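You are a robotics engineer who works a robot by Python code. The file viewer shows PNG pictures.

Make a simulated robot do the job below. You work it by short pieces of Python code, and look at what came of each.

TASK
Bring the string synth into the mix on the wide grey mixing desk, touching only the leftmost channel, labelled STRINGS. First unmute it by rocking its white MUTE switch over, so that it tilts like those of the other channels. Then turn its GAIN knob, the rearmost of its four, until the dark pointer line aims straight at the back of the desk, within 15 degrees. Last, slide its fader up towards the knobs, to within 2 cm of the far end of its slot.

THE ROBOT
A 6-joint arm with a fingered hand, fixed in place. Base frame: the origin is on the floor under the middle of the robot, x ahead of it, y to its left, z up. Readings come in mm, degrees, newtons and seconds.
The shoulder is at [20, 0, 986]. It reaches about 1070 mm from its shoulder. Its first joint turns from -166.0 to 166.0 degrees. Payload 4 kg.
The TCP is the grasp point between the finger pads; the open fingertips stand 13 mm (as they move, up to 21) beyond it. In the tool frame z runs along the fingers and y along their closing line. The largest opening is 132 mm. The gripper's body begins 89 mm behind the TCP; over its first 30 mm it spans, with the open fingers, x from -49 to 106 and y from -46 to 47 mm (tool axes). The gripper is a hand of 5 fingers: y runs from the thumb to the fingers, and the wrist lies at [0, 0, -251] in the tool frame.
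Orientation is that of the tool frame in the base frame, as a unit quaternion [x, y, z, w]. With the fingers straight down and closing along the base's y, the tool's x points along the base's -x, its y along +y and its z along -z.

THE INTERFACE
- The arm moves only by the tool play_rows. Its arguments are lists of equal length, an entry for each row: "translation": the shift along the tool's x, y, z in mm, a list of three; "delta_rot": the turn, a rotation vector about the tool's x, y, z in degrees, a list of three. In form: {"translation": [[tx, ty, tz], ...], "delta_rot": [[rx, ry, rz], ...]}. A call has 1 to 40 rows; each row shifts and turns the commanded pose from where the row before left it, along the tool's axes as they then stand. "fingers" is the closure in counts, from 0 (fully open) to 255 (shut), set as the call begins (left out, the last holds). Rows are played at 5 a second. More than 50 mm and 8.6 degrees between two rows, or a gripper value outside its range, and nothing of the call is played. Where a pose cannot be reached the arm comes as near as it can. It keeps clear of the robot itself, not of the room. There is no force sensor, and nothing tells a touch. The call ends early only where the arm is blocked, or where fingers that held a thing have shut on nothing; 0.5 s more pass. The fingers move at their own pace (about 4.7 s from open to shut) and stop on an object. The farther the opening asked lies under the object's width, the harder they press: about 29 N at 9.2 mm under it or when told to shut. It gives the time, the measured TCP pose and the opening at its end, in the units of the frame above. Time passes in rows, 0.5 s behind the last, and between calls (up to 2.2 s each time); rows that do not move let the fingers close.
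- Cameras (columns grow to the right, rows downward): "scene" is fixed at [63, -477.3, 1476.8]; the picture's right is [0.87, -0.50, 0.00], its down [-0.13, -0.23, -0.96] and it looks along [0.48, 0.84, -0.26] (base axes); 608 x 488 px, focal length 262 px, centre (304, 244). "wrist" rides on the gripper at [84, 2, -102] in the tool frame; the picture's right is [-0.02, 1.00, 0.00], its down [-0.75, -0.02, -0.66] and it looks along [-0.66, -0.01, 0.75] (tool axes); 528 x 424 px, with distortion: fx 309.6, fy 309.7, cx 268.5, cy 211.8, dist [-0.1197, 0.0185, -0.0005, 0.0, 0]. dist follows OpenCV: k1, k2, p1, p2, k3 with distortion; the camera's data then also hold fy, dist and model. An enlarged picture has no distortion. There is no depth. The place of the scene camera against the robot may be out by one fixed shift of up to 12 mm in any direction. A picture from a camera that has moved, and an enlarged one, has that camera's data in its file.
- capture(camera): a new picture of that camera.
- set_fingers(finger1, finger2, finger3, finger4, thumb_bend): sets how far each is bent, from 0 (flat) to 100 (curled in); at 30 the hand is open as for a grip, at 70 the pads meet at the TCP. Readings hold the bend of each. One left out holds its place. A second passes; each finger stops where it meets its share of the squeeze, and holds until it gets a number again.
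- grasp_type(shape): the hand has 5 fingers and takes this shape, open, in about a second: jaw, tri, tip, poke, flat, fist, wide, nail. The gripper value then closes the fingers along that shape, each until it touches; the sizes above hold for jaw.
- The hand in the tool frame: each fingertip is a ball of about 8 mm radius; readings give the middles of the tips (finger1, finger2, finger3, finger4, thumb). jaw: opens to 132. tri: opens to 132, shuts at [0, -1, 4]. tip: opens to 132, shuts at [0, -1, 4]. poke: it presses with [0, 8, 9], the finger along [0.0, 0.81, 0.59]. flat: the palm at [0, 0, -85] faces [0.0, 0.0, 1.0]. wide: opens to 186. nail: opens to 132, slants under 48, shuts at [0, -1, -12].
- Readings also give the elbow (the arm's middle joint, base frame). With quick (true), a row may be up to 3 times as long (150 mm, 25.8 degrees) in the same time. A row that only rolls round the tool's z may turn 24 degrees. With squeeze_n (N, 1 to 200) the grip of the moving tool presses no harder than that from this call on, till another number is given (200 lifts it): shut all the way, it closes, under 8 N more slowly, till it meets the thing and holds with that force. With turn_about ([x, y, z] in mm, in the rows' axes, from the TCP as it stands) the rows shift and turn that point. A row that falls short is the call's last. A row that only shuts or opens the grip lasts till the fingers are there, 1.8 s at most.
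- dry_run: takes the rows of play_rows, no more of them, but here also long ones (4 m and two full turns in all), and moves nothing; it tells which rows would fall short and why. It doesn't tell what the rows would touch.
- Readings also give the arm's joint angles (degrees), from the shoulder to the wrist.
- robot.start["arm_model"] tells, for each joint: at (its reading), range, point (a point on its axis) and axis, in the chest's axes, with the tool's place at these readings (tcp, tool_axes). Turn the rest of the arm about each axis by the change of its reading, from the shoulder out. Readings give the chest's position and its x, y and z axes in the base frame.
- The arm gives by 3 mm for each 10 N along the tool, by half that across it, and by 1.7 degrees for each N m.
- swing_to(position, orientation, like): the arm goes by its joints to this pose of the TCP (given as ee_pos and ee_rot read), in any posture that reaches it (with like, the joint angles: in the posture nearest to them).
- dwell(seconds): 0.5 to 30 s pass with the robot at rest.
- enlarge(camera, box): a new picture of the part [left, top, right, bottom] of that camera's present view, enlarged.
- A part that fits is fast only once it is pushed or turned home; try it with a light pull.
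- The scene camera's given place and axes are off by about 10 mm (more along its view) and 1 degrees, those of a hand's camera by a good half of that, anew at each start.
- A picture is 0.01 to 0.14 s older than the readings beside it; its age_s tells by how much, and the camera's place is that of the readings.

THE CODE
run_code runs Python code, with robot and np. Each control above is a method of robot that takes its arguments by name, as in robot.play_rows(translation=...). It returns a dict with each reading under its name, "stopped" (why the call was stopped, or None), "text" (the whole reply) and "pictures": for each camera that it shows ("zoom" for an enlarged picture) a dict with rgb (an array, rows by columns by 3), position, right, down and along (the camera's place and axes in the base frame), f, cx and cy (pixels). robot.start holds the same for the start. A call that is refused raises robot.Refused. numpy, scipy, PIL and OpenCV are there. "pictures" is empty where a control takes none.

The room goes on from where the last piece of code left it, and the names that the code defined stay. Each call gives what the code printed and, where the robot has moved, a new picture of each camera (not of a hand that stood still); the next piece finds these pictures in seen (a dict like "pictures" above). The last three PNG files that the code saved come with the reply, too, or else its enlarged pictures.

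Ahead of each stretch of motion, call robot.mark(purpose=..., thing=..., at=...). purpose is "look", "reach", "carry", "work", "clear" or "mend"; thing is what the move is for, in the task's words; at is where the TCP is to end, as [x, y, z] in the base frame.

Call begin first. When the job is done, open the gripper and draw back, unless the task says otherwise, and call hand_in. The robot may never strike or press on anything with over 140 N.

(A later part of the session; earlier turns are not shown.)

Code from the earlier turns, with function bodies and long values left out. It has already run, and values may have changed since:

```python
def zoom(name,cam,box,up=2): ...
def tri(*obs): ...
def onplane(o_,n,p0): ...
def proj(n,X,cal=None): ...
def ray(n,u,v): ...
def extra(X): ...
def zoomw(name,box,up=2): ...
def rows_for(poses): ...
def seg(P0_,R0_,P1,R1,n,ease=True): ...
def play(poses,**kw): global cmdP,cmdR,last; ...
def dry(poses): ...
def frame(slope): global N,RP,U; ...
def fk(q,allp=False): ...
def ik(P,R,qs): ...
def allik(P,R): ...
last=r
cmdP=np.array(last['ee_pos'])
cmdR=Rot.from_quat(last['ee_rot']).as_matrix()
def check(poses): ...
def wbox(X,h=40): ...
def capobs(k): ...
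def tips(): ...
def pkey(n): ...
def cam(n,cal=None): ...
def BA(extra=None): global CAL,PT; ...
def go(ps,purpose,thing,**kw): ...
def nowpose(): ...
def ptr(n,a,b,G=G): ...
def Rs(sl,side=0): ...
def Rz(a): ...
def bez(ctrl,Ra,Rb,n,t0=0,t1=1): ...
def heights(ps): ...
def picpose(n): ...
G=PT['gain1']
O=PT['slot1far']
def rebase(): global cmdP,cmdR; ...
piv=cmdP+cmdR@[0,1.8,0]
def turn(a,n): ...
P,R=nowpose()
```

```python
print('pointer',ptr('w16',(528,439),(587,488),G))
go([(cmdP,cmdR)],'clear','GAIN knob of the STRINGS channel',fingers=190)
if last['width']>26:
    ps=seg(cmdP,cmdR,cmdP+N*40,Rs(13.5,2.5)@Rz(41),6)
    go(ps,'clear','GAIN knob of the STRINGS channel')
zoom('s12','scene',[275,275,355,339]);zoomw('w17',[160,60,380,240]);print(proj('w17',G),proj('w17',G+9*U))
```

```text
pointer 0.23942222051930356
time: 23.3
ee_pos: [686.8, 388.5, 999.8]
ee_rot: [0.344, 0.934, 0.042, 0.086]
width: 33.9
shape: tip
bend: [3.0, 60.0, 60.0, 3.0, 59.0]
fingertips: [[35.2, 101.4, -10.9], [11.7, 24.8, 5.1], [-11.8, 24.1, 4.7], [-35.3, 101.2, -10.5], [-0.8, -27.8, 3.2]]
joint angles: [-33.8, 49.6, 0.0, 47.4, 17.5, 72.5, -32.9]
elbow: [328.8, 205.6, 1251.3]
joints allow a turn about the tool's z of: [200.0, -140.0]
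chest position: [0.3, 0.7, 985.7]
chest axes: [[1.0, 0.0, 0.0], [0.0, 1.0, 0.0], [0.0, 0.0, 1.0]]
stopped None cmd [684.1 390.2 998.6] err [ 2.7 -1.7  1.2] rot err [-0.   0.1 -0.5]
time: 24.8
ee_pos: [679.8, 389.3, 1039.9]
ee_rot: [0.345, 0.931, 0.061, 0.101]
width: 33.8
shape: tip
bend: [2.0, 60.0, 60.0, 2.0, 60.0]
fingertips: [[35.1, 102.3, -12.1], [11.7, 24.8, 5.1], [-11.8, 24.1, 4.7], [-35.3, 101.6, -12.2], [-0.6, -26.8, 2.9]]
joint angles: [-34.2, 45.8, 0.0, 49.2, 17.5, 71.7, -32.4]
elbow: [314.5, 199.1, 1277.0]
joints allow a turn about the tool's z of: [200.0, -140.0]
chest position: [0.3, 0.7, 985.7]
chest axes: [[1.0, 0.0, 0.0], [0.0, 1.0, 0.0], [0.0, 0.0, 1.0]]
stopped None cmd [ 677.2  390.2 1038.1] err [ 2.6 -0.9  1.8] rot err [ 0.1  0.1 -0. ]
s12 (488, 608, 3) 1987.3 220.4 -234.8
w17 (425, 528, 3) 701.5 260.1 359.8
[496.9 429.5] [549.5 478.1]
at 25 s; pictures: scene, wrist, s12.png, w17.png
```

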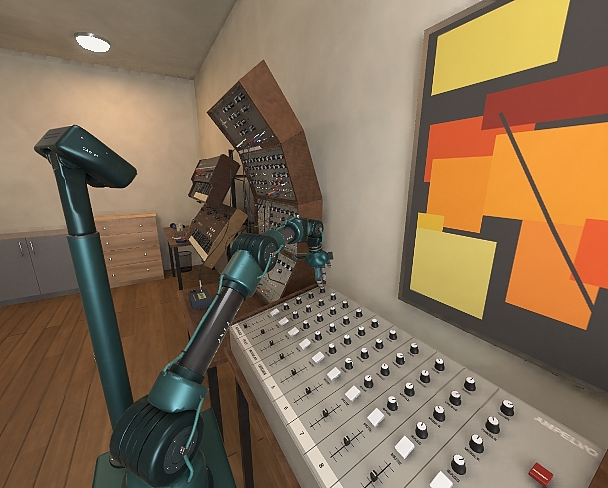

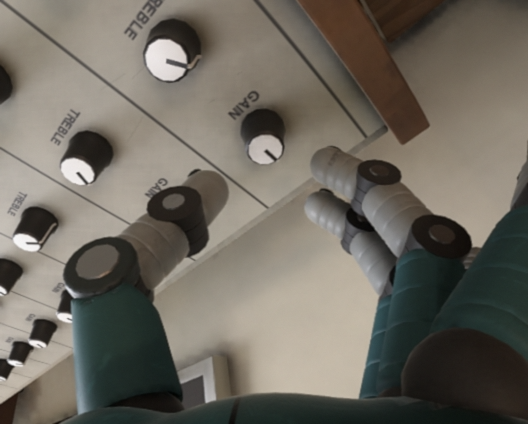

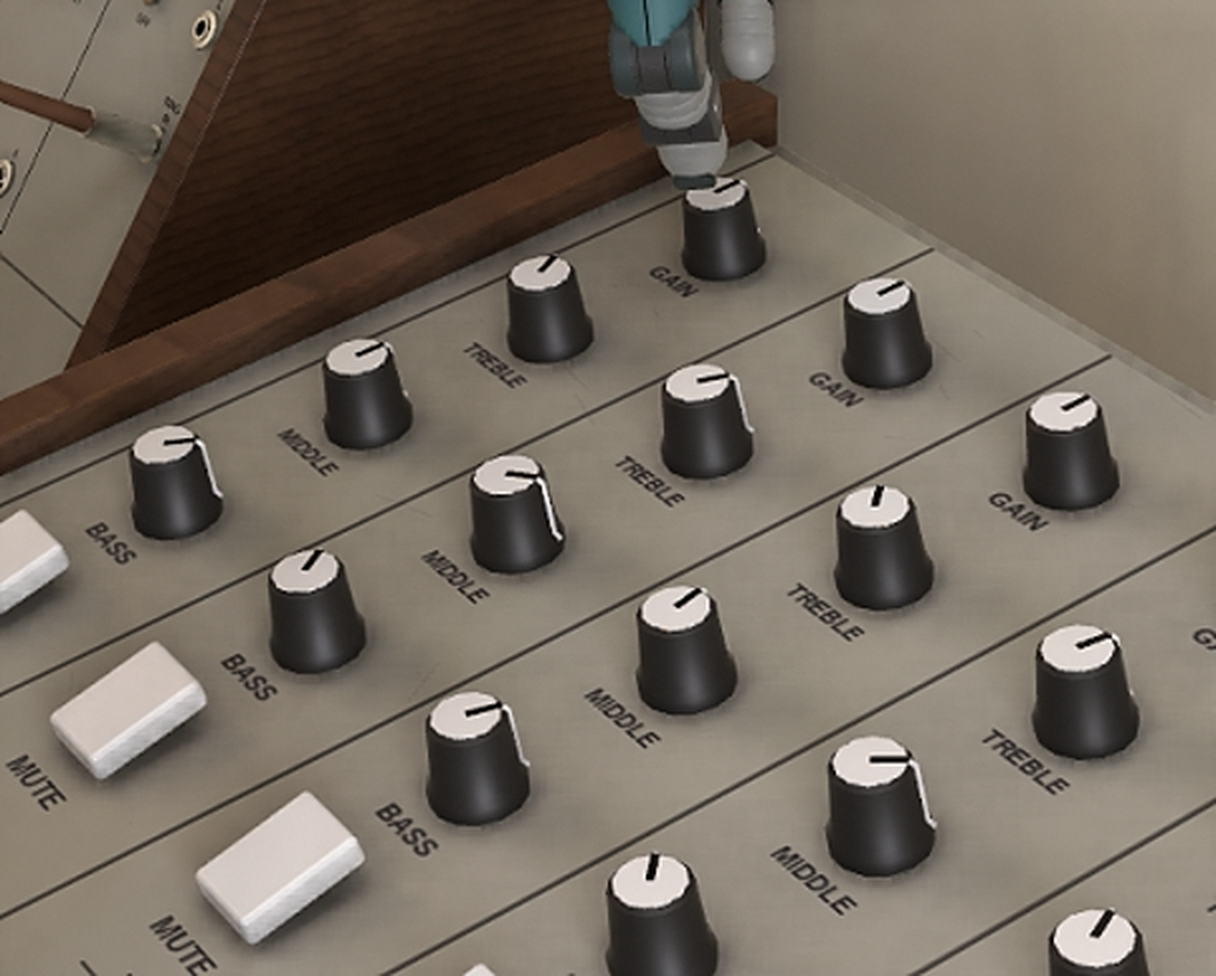

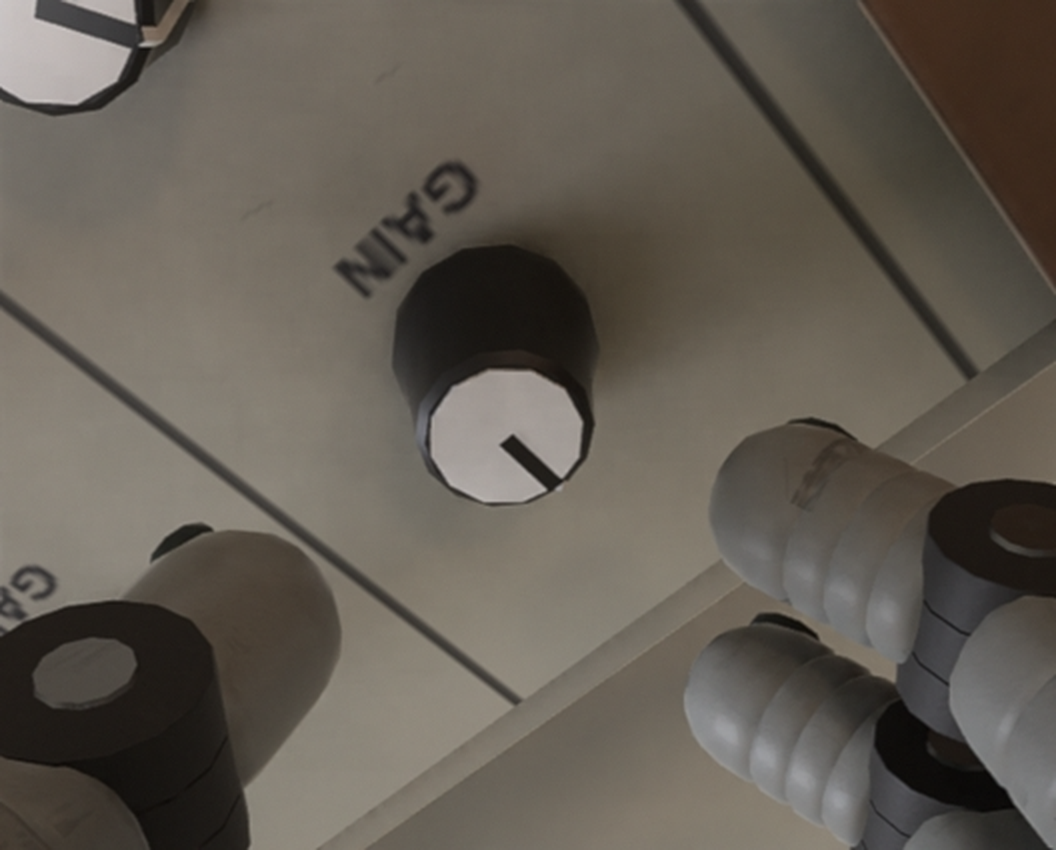

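```python
print('pointer',ptr('w17',(506,439),(555,486),G))
print(nowpose()[0],cmdP); cmdP=nowpose()[0]
F=PT['fader1']; F0=F-N*((F-O)@N)
TH=np.array([0,-16.5,3])
def tcp_for(u,h,y=0): return F0+U*u+N*h+[0,y,0]-RP@TH
e=tcp_for(-30,27)
ps=bez([cmdP,cmdP-U*120+N*5,e+N*62-U*8,e+N*40-U*4,e],cmdR,RP,21,0,0.85)
for p,R in ps:
    X=p+R@TH-F0;print(round(X@U,1),round(X@N-10,1),end=' | ')
print();heights(ps)
okp=all(((p+R@TH-F0)@N-10>30) or ((p+R@TH-F0)@U<-24) for p,R in ps);print(okp,max(np.linalg.norm(t) for t in rows_for(ps)[0]))
if okp:
    go(ps,'reach','fader of the STRINGS channel',fingers=230)
    P,R=nowpose();print(P,P-cmdP)
    zoom('s13','scene',[215,295,285,351]);zoomw('w18',[160,110,380,290]);print(proj('w18',F),proj('s13',F),proj('s13',P+R@TH),proj('w18',O))
```

```text
pointer -1.0487952869001833
[ 679.4  390.4 1038.6] [ 677.2  390.2 1038.1]
355.1 45.9 | 346.9 46.3 | 332.3 47.1 | 310.6 48.4 | 281.5 50.3 | 245.3 52.7 | 203.8 55.3 | 159.3 57.8 | 115.1 59.7 | 74.1 60.5 | 39.2 59.9 | 11.7 57.6 | -7.8 53.7 | -20.1 48.6 | -26.7 42.5 | -29.6 36.2 | -30.7 30.0 | -30.7 24.6 | -30.3 20.5 | -30.1 17.9 | -30.0 17.0 | 
[ 676.7  390.4 1038.3] tip h [71.  48.6 49.4 72.4 45.2] [-34.4  45.4   0.   50.2  17.2  71.1 -32.1] 0.0 -1.32
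[ 668.3  390.4 1037.2] tip h [71.2 49.  49.8 72.6 45.7] [-34.7  44.    0.   53.   16.1  69.8 -31.5] 0.0 -1.53
[ 653.5  390.6 1035.4] tip h [71.8 49.7 50.5 73.2 46.5] [-35.2  41.8   0.   57.6  14.8  67.7 -30.8] 0.0 -1.84
[ 631.6  391.1 1032.9] tip h [72.7 50.9 51.7 74.1 47.9] [-36.2  38.9   0.   63.4  13.7  65.  -30.3] 0.0 -2.23
[ 602.   392.  1029.6] tip h [74.1 52.6 53.4 75.5 49.8] [-37.6  35.5   0.   70.3  12.8  62.  -30. ] 0.0 -2.64
[ 565.4  393.3 1025.5] tip h [75.9 54.7 55.6 77.3 52.2] [-39.7  31.8   0.   77.6  12.2  58.9 -29.8] 0.0 -3.01
[ 523.3  395.1 1020.8] tip h [77.8 57.1 58.  79.2 54.9] [-42.3  28.1   0.   84.9  12.   55.9 -29.6] 0.0 -3.28
[ 478.3  397.2 1015.3] tip h [79.6 59.4 60.2 81.  57.5] [-45.5  24.6   0.   91.8  12.   53.3 -29.3] 0.0 -3.43
[ 433.6  399.5 1009.3] tip h [80.8 61.  61.8 82.1 59.4] [-49.1  21.5   0.   97.8  12.3  51.1 -29. ] 0.0 -3.48
[ 392.2  401.8 1002.8] tip h [80.9 61.6 62.3 82.  60.3] [-52.8  19.1   0.  102.7  12.5  49.4 -28.8] 0.0 -3.47
[356.9 403.8 995.9] tip h [79.5 60.7 61.4 80.5 59.7] [-56.2  17.4   0.  106.6  12.7  48.1 -28.9] 0.0 -3.43
[329.3 405.5 988.7] tip h [76.6 58.2 58.8 77.4 57.5] [-59.   16.4   0.  109.4  12.8  47.1 -29.5] 0.0 -3.4
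[309.8 406.7 981.2] tip h [72.1 54.1 54.7 72.8 53.7] [-61.1  16.1   0.  111.3  12.8  46.2 -30.7] 0.0 -3.39
[297.7 407.6 973.8] tip h [66.4 48.7 49.3 66.9 48.6] [-62.4  16.1   0.  112.6  12.7  45.5 -32.3] 0.0 -3.41
[291.4 408.1 966.5] tip h [59.9 42.5 43.  60.2 42.6] [-63.   16.5   0.  113.4  12.5  44.8 -34.4] 0.0 -3.44
[289.2 408.3 959.6] tip h [53.3 36.1 36.5 53.4 36.3] [-63.3  16.9   0.  113.9  12.3  44.  -35.7] 0.0 -3.48
[289.2 408.4 953.3] tip h [47.1 29.9 30.3 47.2 30.1] [-63.2  17.4   0.  114.4  12.1  43.1 -35.5] 0.0 -3.53
[290.1 408.5 948. ] tip h [41.7 24.5 24.9 41.8 24.7] [-63.1  17.8   0.  114.7  12.   42.3 -35.4] 0.0 -3.58
[291.1 408.5 944. ] tip h [37.6 20.4 20.8 37.7 20.6] [-63.   18.2   0.  114.9  11.8  41.7 -35.3] 0.0 -3.61
[291.8 408.5 941.5] tip h [35.  17.8 18.2 35.1 18. ] [-62.9  18.4   0.  115.1  11.8  41.3 -35.3] 0.0 -3.63
[292.1 408.5 940.6] tip h [34.1 16.9 17.3 34.2 17.1] [-62.8  18.5   0.  115.1  11.7  41.2 -35.3] 0.0 -3.64
True 45.38540656070946
time: 29.3
ee_pos: [291.8, 404.9, 939.5]
ee_rot: [-0.001, 0.996, -0.001, 0.086]
width: 12.9
shape: tip
bend: [2.0, 66.0, 66.0, 7.0, 66.0]
fingertips: [[35.1, 102.3, -12.1], [11.9, 13.8, 5.4], [-11.9, 12.9, 5.4], [-34.7, 95.1, -6.5], [0.4, -15.9, 2.8]]
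joint angles: [-62.7, 18.2, 0.0, 115.6, 11.7, 41.1, -35.5]
elbow: [106.2, 159.3, 1406.6]
joints allow a turn about the tool's z of: [200.0, -130.0]
chest position: [0.3, 0.7, 985.7]
chest axes: [[1.0, 0.0, 0.0], [0.0, 1.0, 0.0], [0.0, 0.0, 1.0]]
stopped None cmd [292.1 408.5 940.6] err [-0.3 -3.6 -1.1] rot err [ 0.1  0.  -0.1]
[292.5 406.3 939.6] [ 0.4 -2.2 -1. ]
s13 (488, 608, 3) 2271.2 773.0 -442.2
w18 (425, 528, 3) 711.8 260.2 240.6
[398.2 551.8] [519.3 509.7] [385.3 540.8] [443.5 853.4]
at 29 s; pictures: scene, wrist, s13.png, w18.png
```

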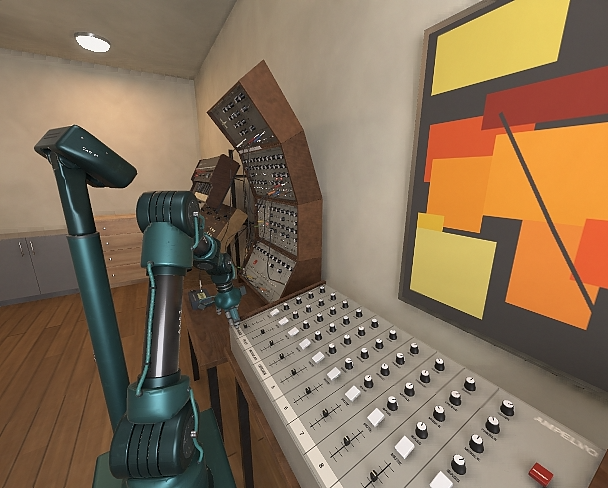

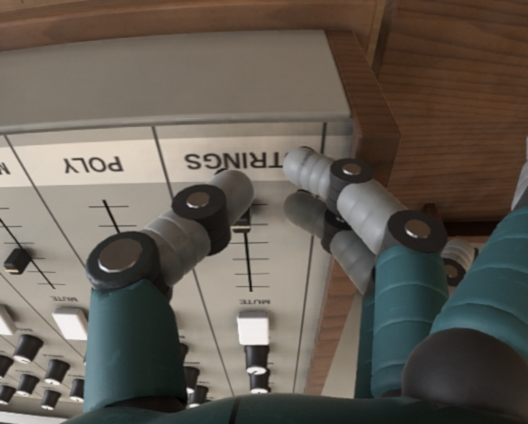

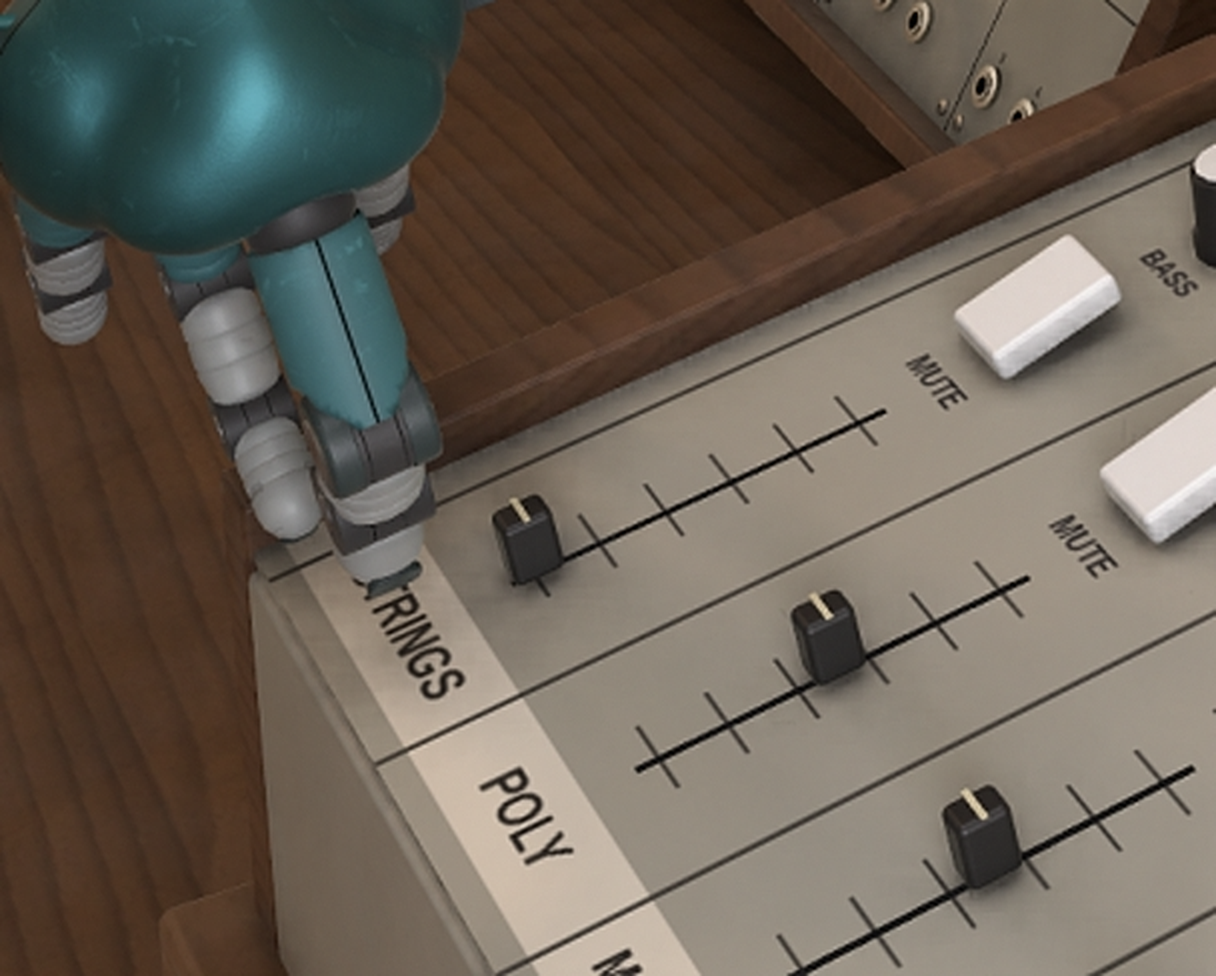

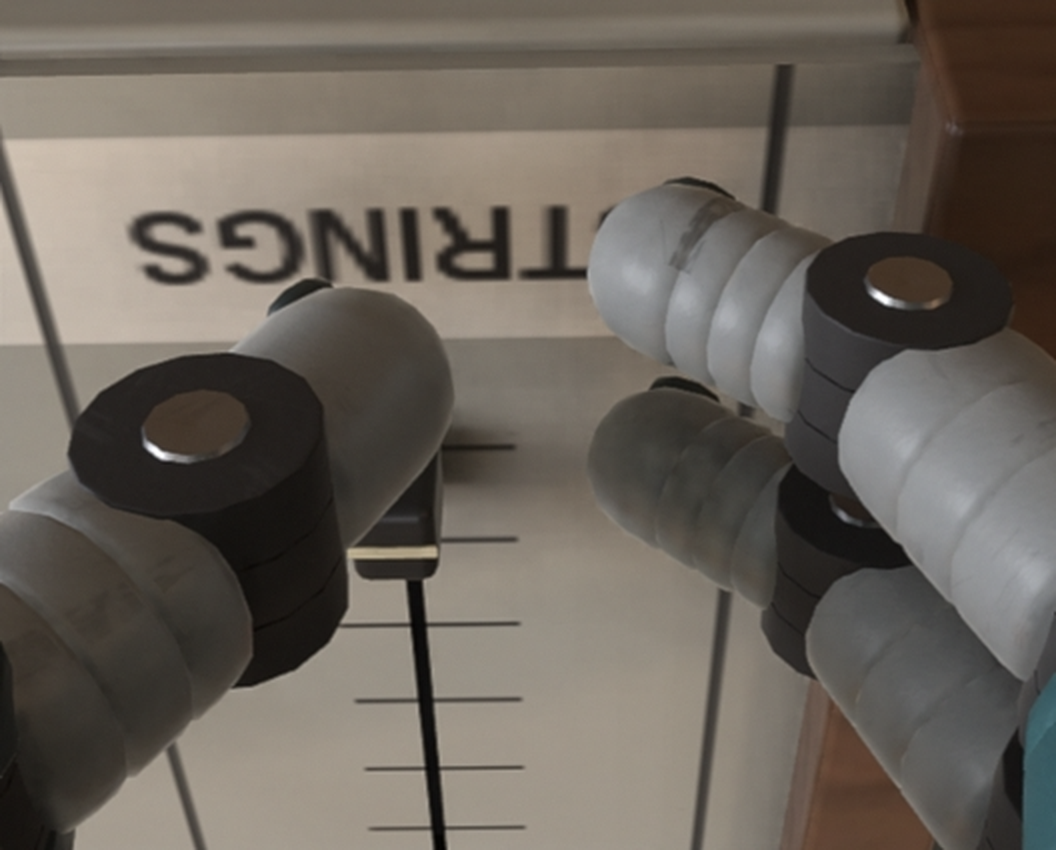

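```python
cmdP=nowpose()[0]
path=[(-29,24),(-26,19),(-22,15.5),(-18,15),(-14,15),(-8,15),(0,15),(9,15),(18,15),(27,15),(36,15),(44,15),(51,15),(56,15),(59.5,15),(61,15)]
ps=[(tcp_for(u,h,-0.3 if i else -1.3),RP) for i,(u,h) in enumerate(path)]
go(ps,'work','fader of the STRINGS channel')
P,R=nowpose();print(P,P-cmdP)
zoom('s14','scene',[225,295,305,359]);zoomw('w19',[160,110,380,290]);print(proj('s14',F+78*U),proj('w19',F+78*U))
```

```text
time: 32.8
ee_pos: [383.6, 407.2, 945.1]
ee_rot: [-0.001, 0.996, -0.001, 0.086]
width: 13.1
shape: tip
bend: [2.0, 66.0, 66.0, 7.0, 66.0]
fingertips: [[35.1, 102.3, -12.1], [11.9, 13.8, 5.4], [-11.9, 12.9, 5.4], [-34.7, 95.1, -6.5], [-0.1, -17.9, 3.2]]
joint angles: [-53.6, 23.4, 0.0, 105.9, 11.2, 44.4, -44.7]
elbow: [150.2, 175.2, 1384.6]
joints allow a turn about the tool's z of: [210.0, -120.0]
chest position: [0.3, 0.7, 985.7]
chest axes: [[1.0, 0.0, 0.0], [0.0, 1.0, 0.0], [0.0, 0.0, 1.0]]
stopped None cmd [383.8 408.2 944.4] err [-0.2 -1.   0.7] rot err [ 0.1  0.  -0.1]
[383.9 409.2 945.9] [0.2 1.  1.4]
s14 (488, 608, 3) 1987.3 600.4 -386.8
w19 (425, 528, 3) 711.8 260.2 240.6
[582.7 317.9] [354.5 526.3]
at 33 s; pictures: scene, wrist, s14.png, w19.png
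```

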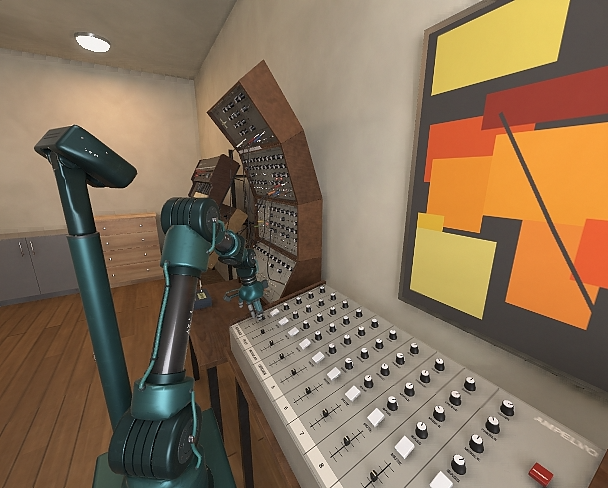

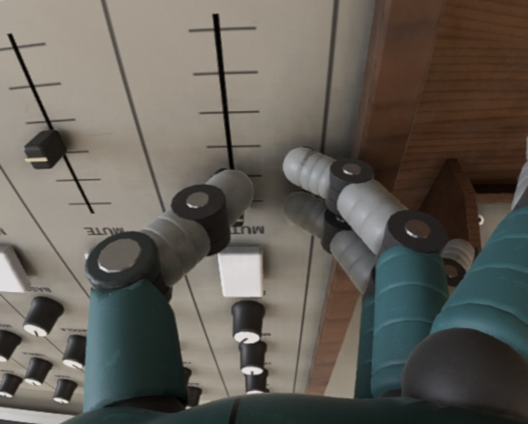

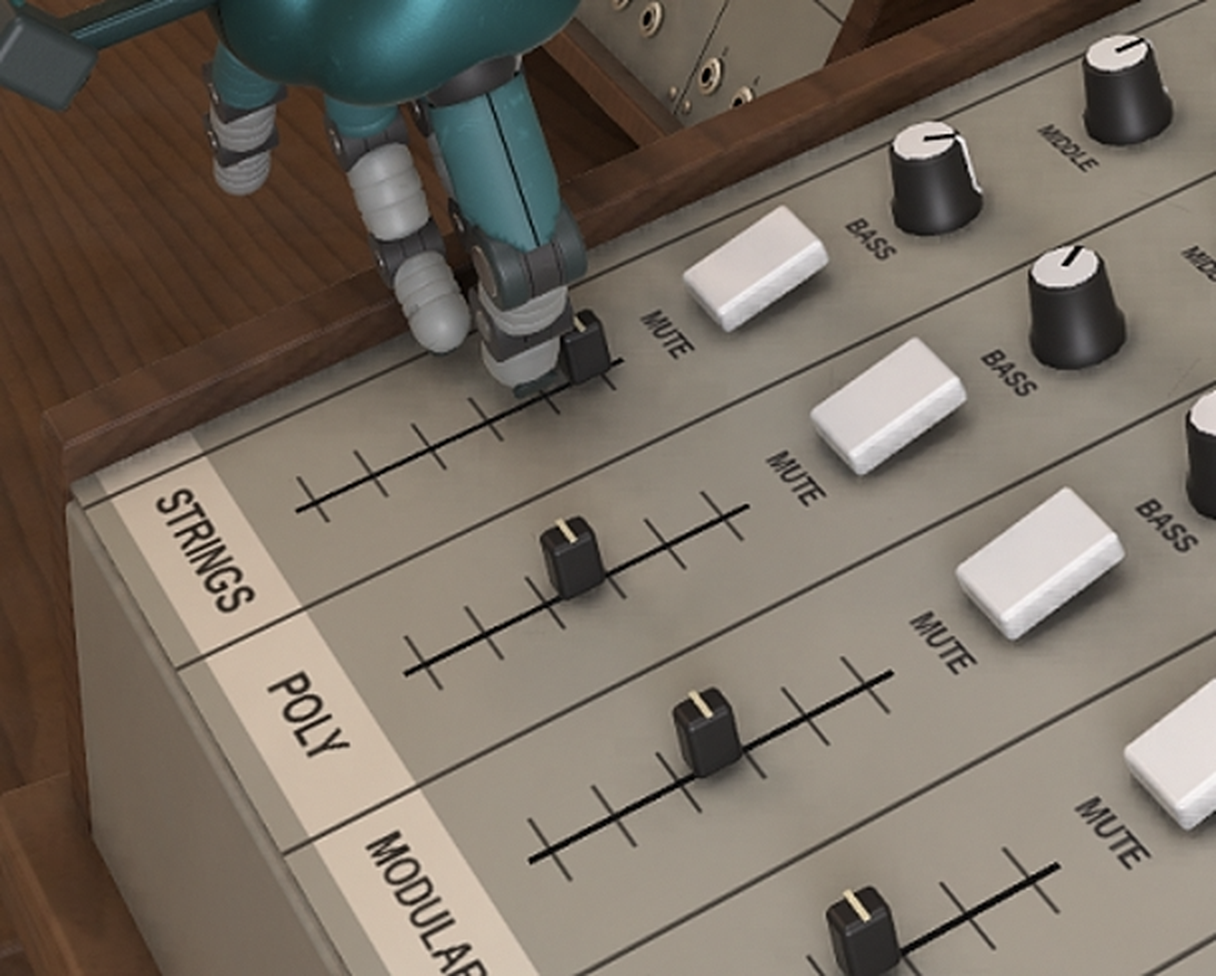

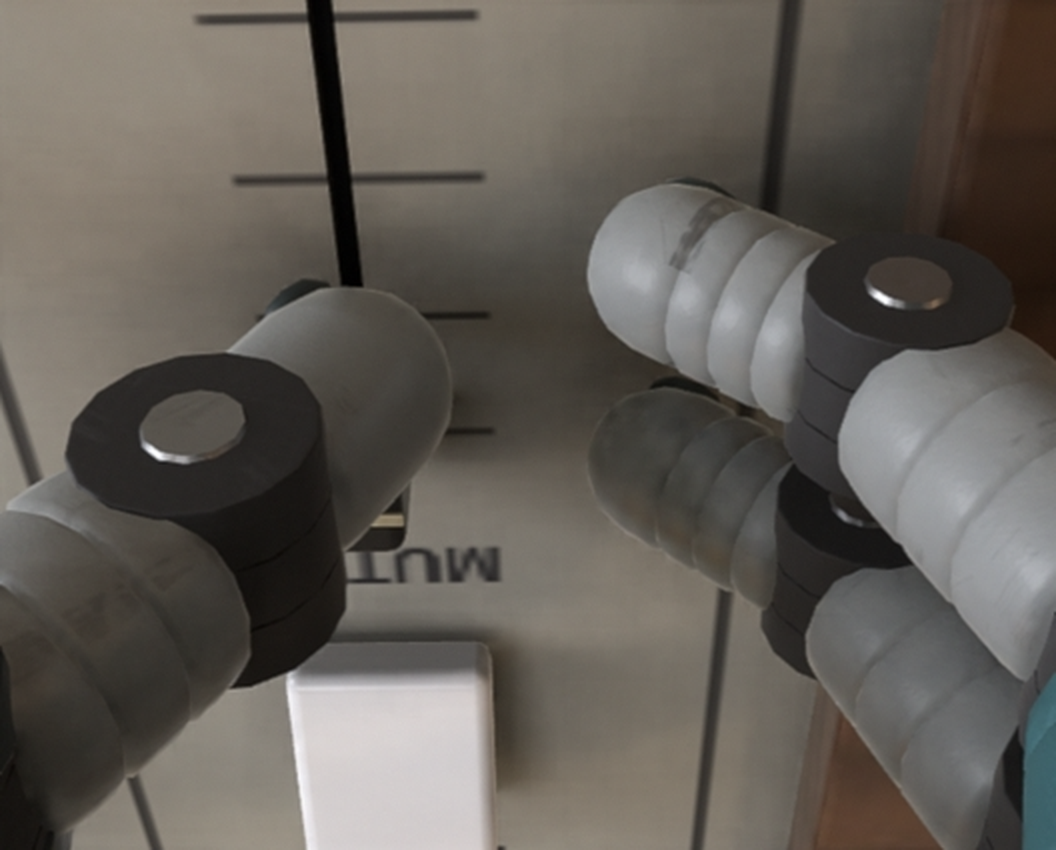

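```python
e=cmdP+N*165-U*30
ps=bez([cmdP,cmdP-U*18+N*35,e],cmdR,RP,10);heights(ps)
go(ps,'clear','fader of the STRINGS channel',fingers=0)
zoom('s15','scene',[220,270,360,380]);zoomw('w20',[140,30,340,230]);zoomw('w21',wbox(G,45))
print(proj('w20',F+77*U),proj('w20',O),proj('w21',G),proj('w21',G+9*U))
```

```text
[382.6 408.2 946. ] tip h [23.9  6.4  6.4 18.3  6.6] [-53.8  23.3   0.  106.   11.2  44.3 -44.5] 0.0 -3.92
[379.1 408.2 951.3] tip h [29.7 12.2 12.2 24.1 12.4] [-54.1  22.7   0.  105.9  11.3  44.9 -44.4] 0.0 -3.86
[373.5 408.2 961.4] tip h [40.6 23.1 23.1 35.  23.3] [-54.7  21.7   0.  105.8  11.7  46.1 -44.2] 0.0 -3.75
[366.1 408.2 977.4] tip h [57.6 40.1 40.1 52.  40.3] [-55.4  20.2   0.  105.3  12.3  48.2 -44.2] 0.0 -3.57
[357.4 408.2 999.5] tip h [80.8 63.3 63.3 75.2 63.5] [-56.4  18.4   0.  104.2  13.2  51.1 -44.3] 0.0 -3.32
[ 348.2  408.2 1026.1] tip h [108.6  91.1  91.1 103.   91.3] [-57.5  16.5   0.  102.6  14.5  54.7 -44.8] 0.0 -3.01
[ 339.5  408.2 1053.9] tip h [137.5 120.  120.  131.9 120.2] [-58.7  14.7   0.  100.4  16.4  58.6 -45.8] 0.0 -2.67
[ 332.3  408.2 1078.6] tip h [163.1 145.6 145.6 157.5 145.8] [-59.7  13.5   0.   98.2  18.5  62.1 -47.1] 0.0 -2.36
[ 327.5  408.2 1095.7] tip h [180.8 163.3 163.3 175.2 163.5] [-60.5  12.7   0.   96.4  20.4  64.5 -48.4] 0.0 -2.13
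[ 325.9  408.2 1101.8] tip h [187.1 169.6 169.6 181.5 169.8] [-60.8  12.5   0.   95.7  21.2  65.4 -48.9] 0.0 -2.05
time: 35.2
ee_pos: [324.4, 407.1, 1102.6]
ee_rot: [-0.002, 0.996, 0.001, 0.087]
width: 131.1
shape: tip
bend: [2.0, 30.0, 30.0, 7.0, 31.0]
fingertips: [[35.1, 102.3, -12.1], [11.8, 73.4, 4.4], [-12.0, 73.7, 4.9], [-34.7, 95.1, -6.5], [-0.2, -76.4, 2.8]]
joint angles: [-61.0, 12.2, 0.0, 96.0, 21.2, 65.4, -49.0]
elbow: [86.0, 117.9, 1420.6]
joints allow a turn about the tool's z of: [220.0, -120.0]
chest position: [0.3, 0.7, 985.7]
chest axes: [[1.0, 0.0, 0.0], [0.0, 1.0, 0.0], [0.0, 0.0, 1.0]]
stopped None cmd [ 325.9  408.2 1101.8] err [-1.5 -1.1  0.8] rot err [-0.1 -0.1 -0.2]
s15 (488, 608, 3) 1135.6 364.8 -107.8
w20 (425, 528, 3) 618.9 326.0 387.7
w21 (425, 528, 3) 1397.0 296.9 -222.9
[576.7 422.4] [580.9 424.2] [516.5 363.9] [518.2 392.6]
at 35 s; pictures: scene, wrist, s15.png, w20.png, w21.png
```

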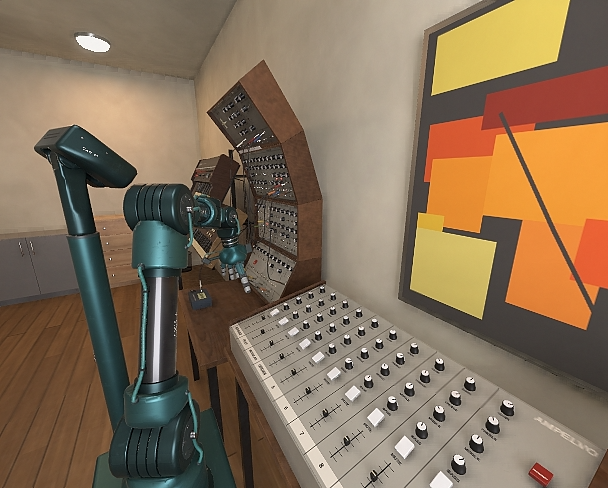

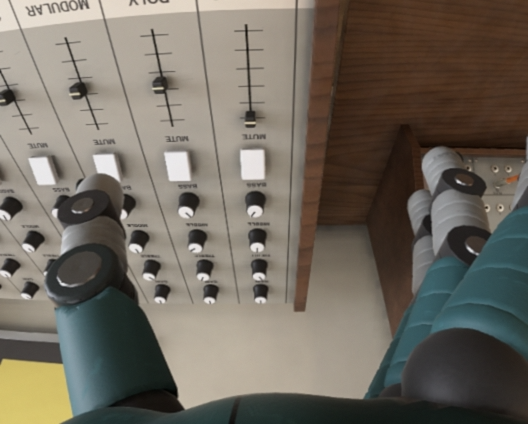

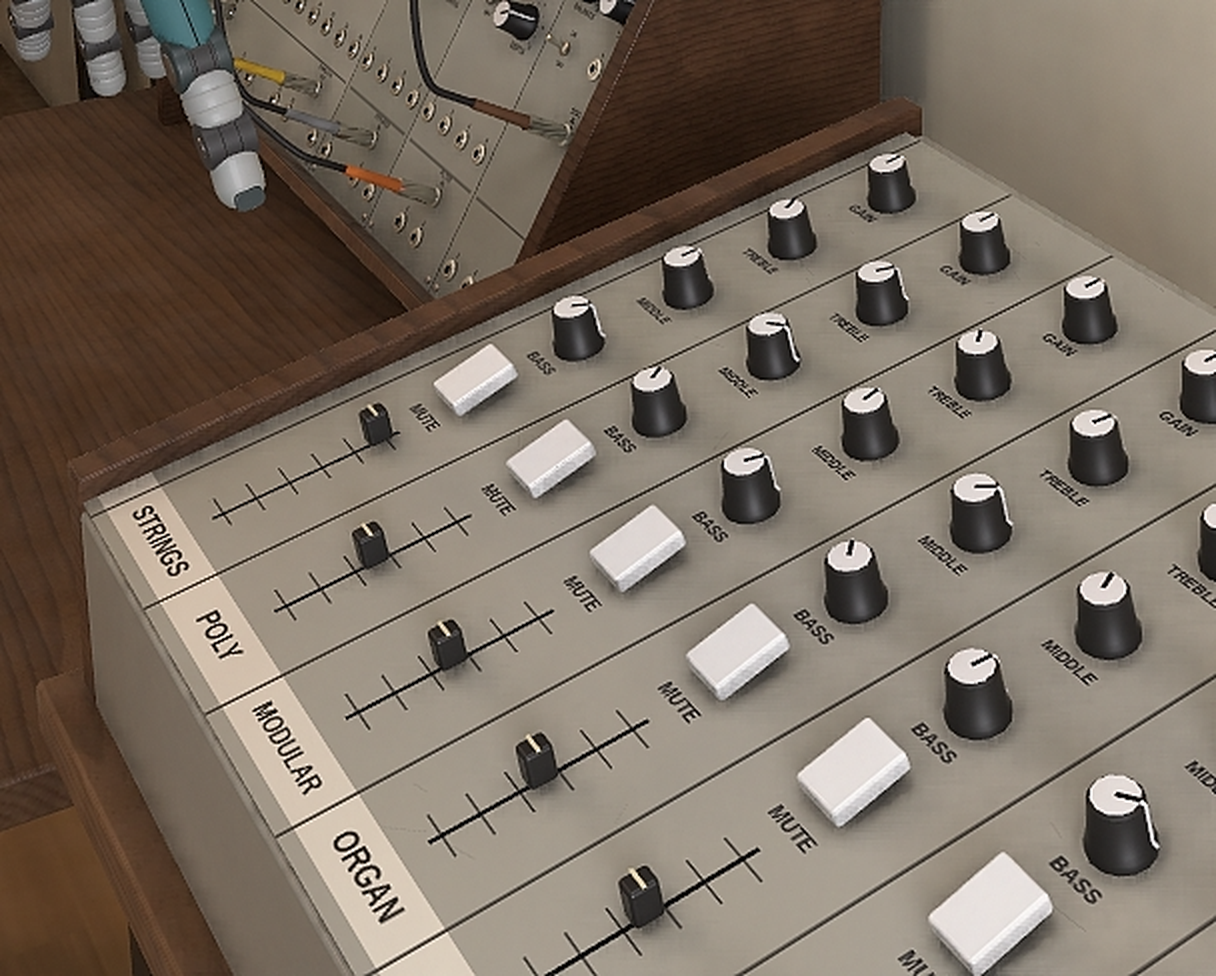

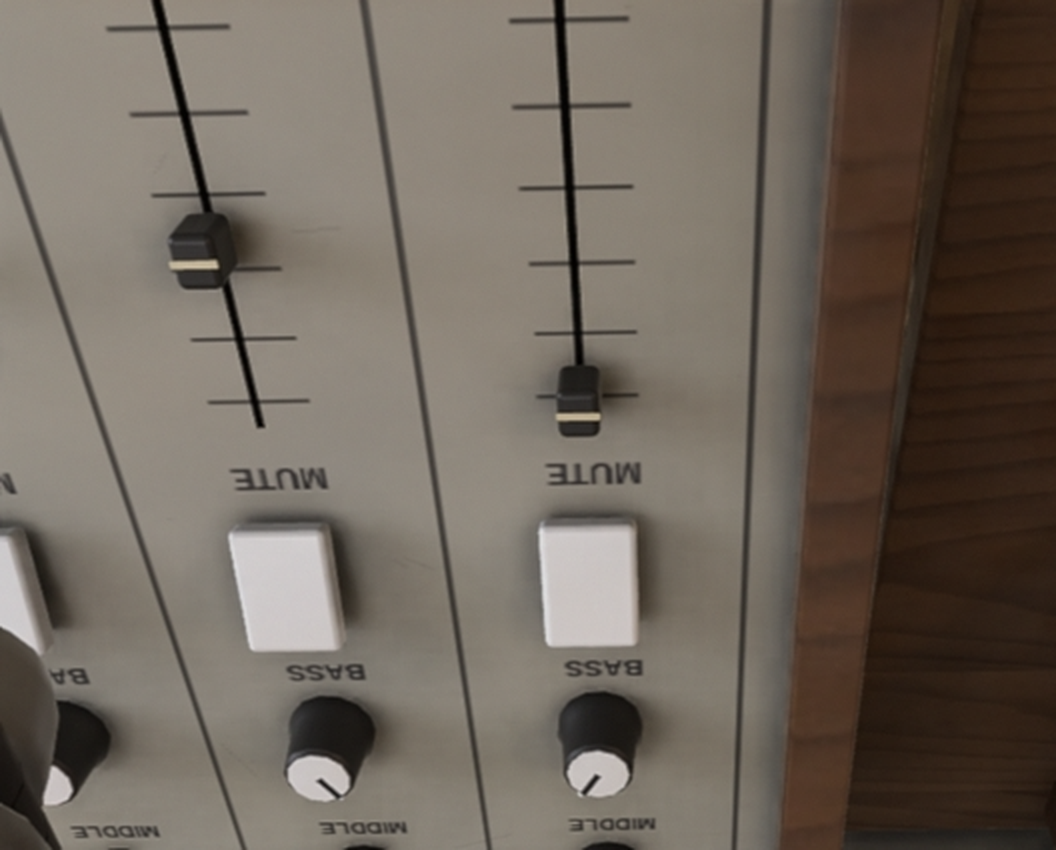

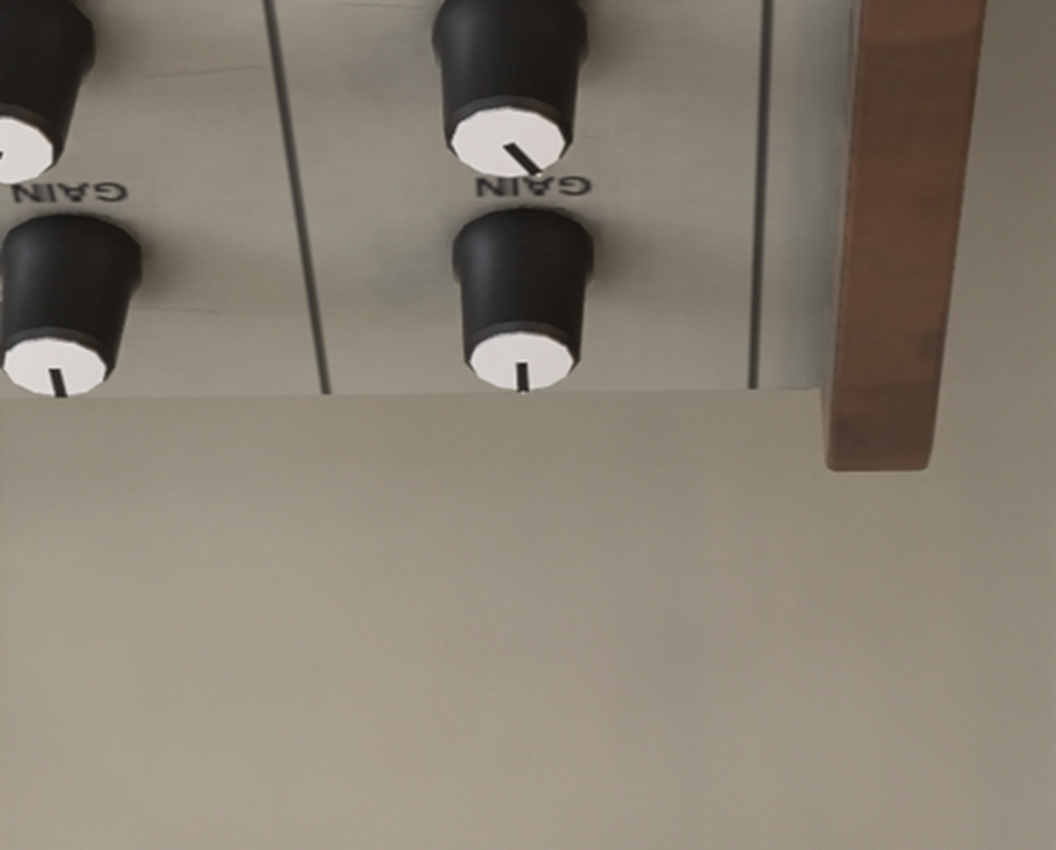

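Request:
hand_in()

```text
Handed in.
```

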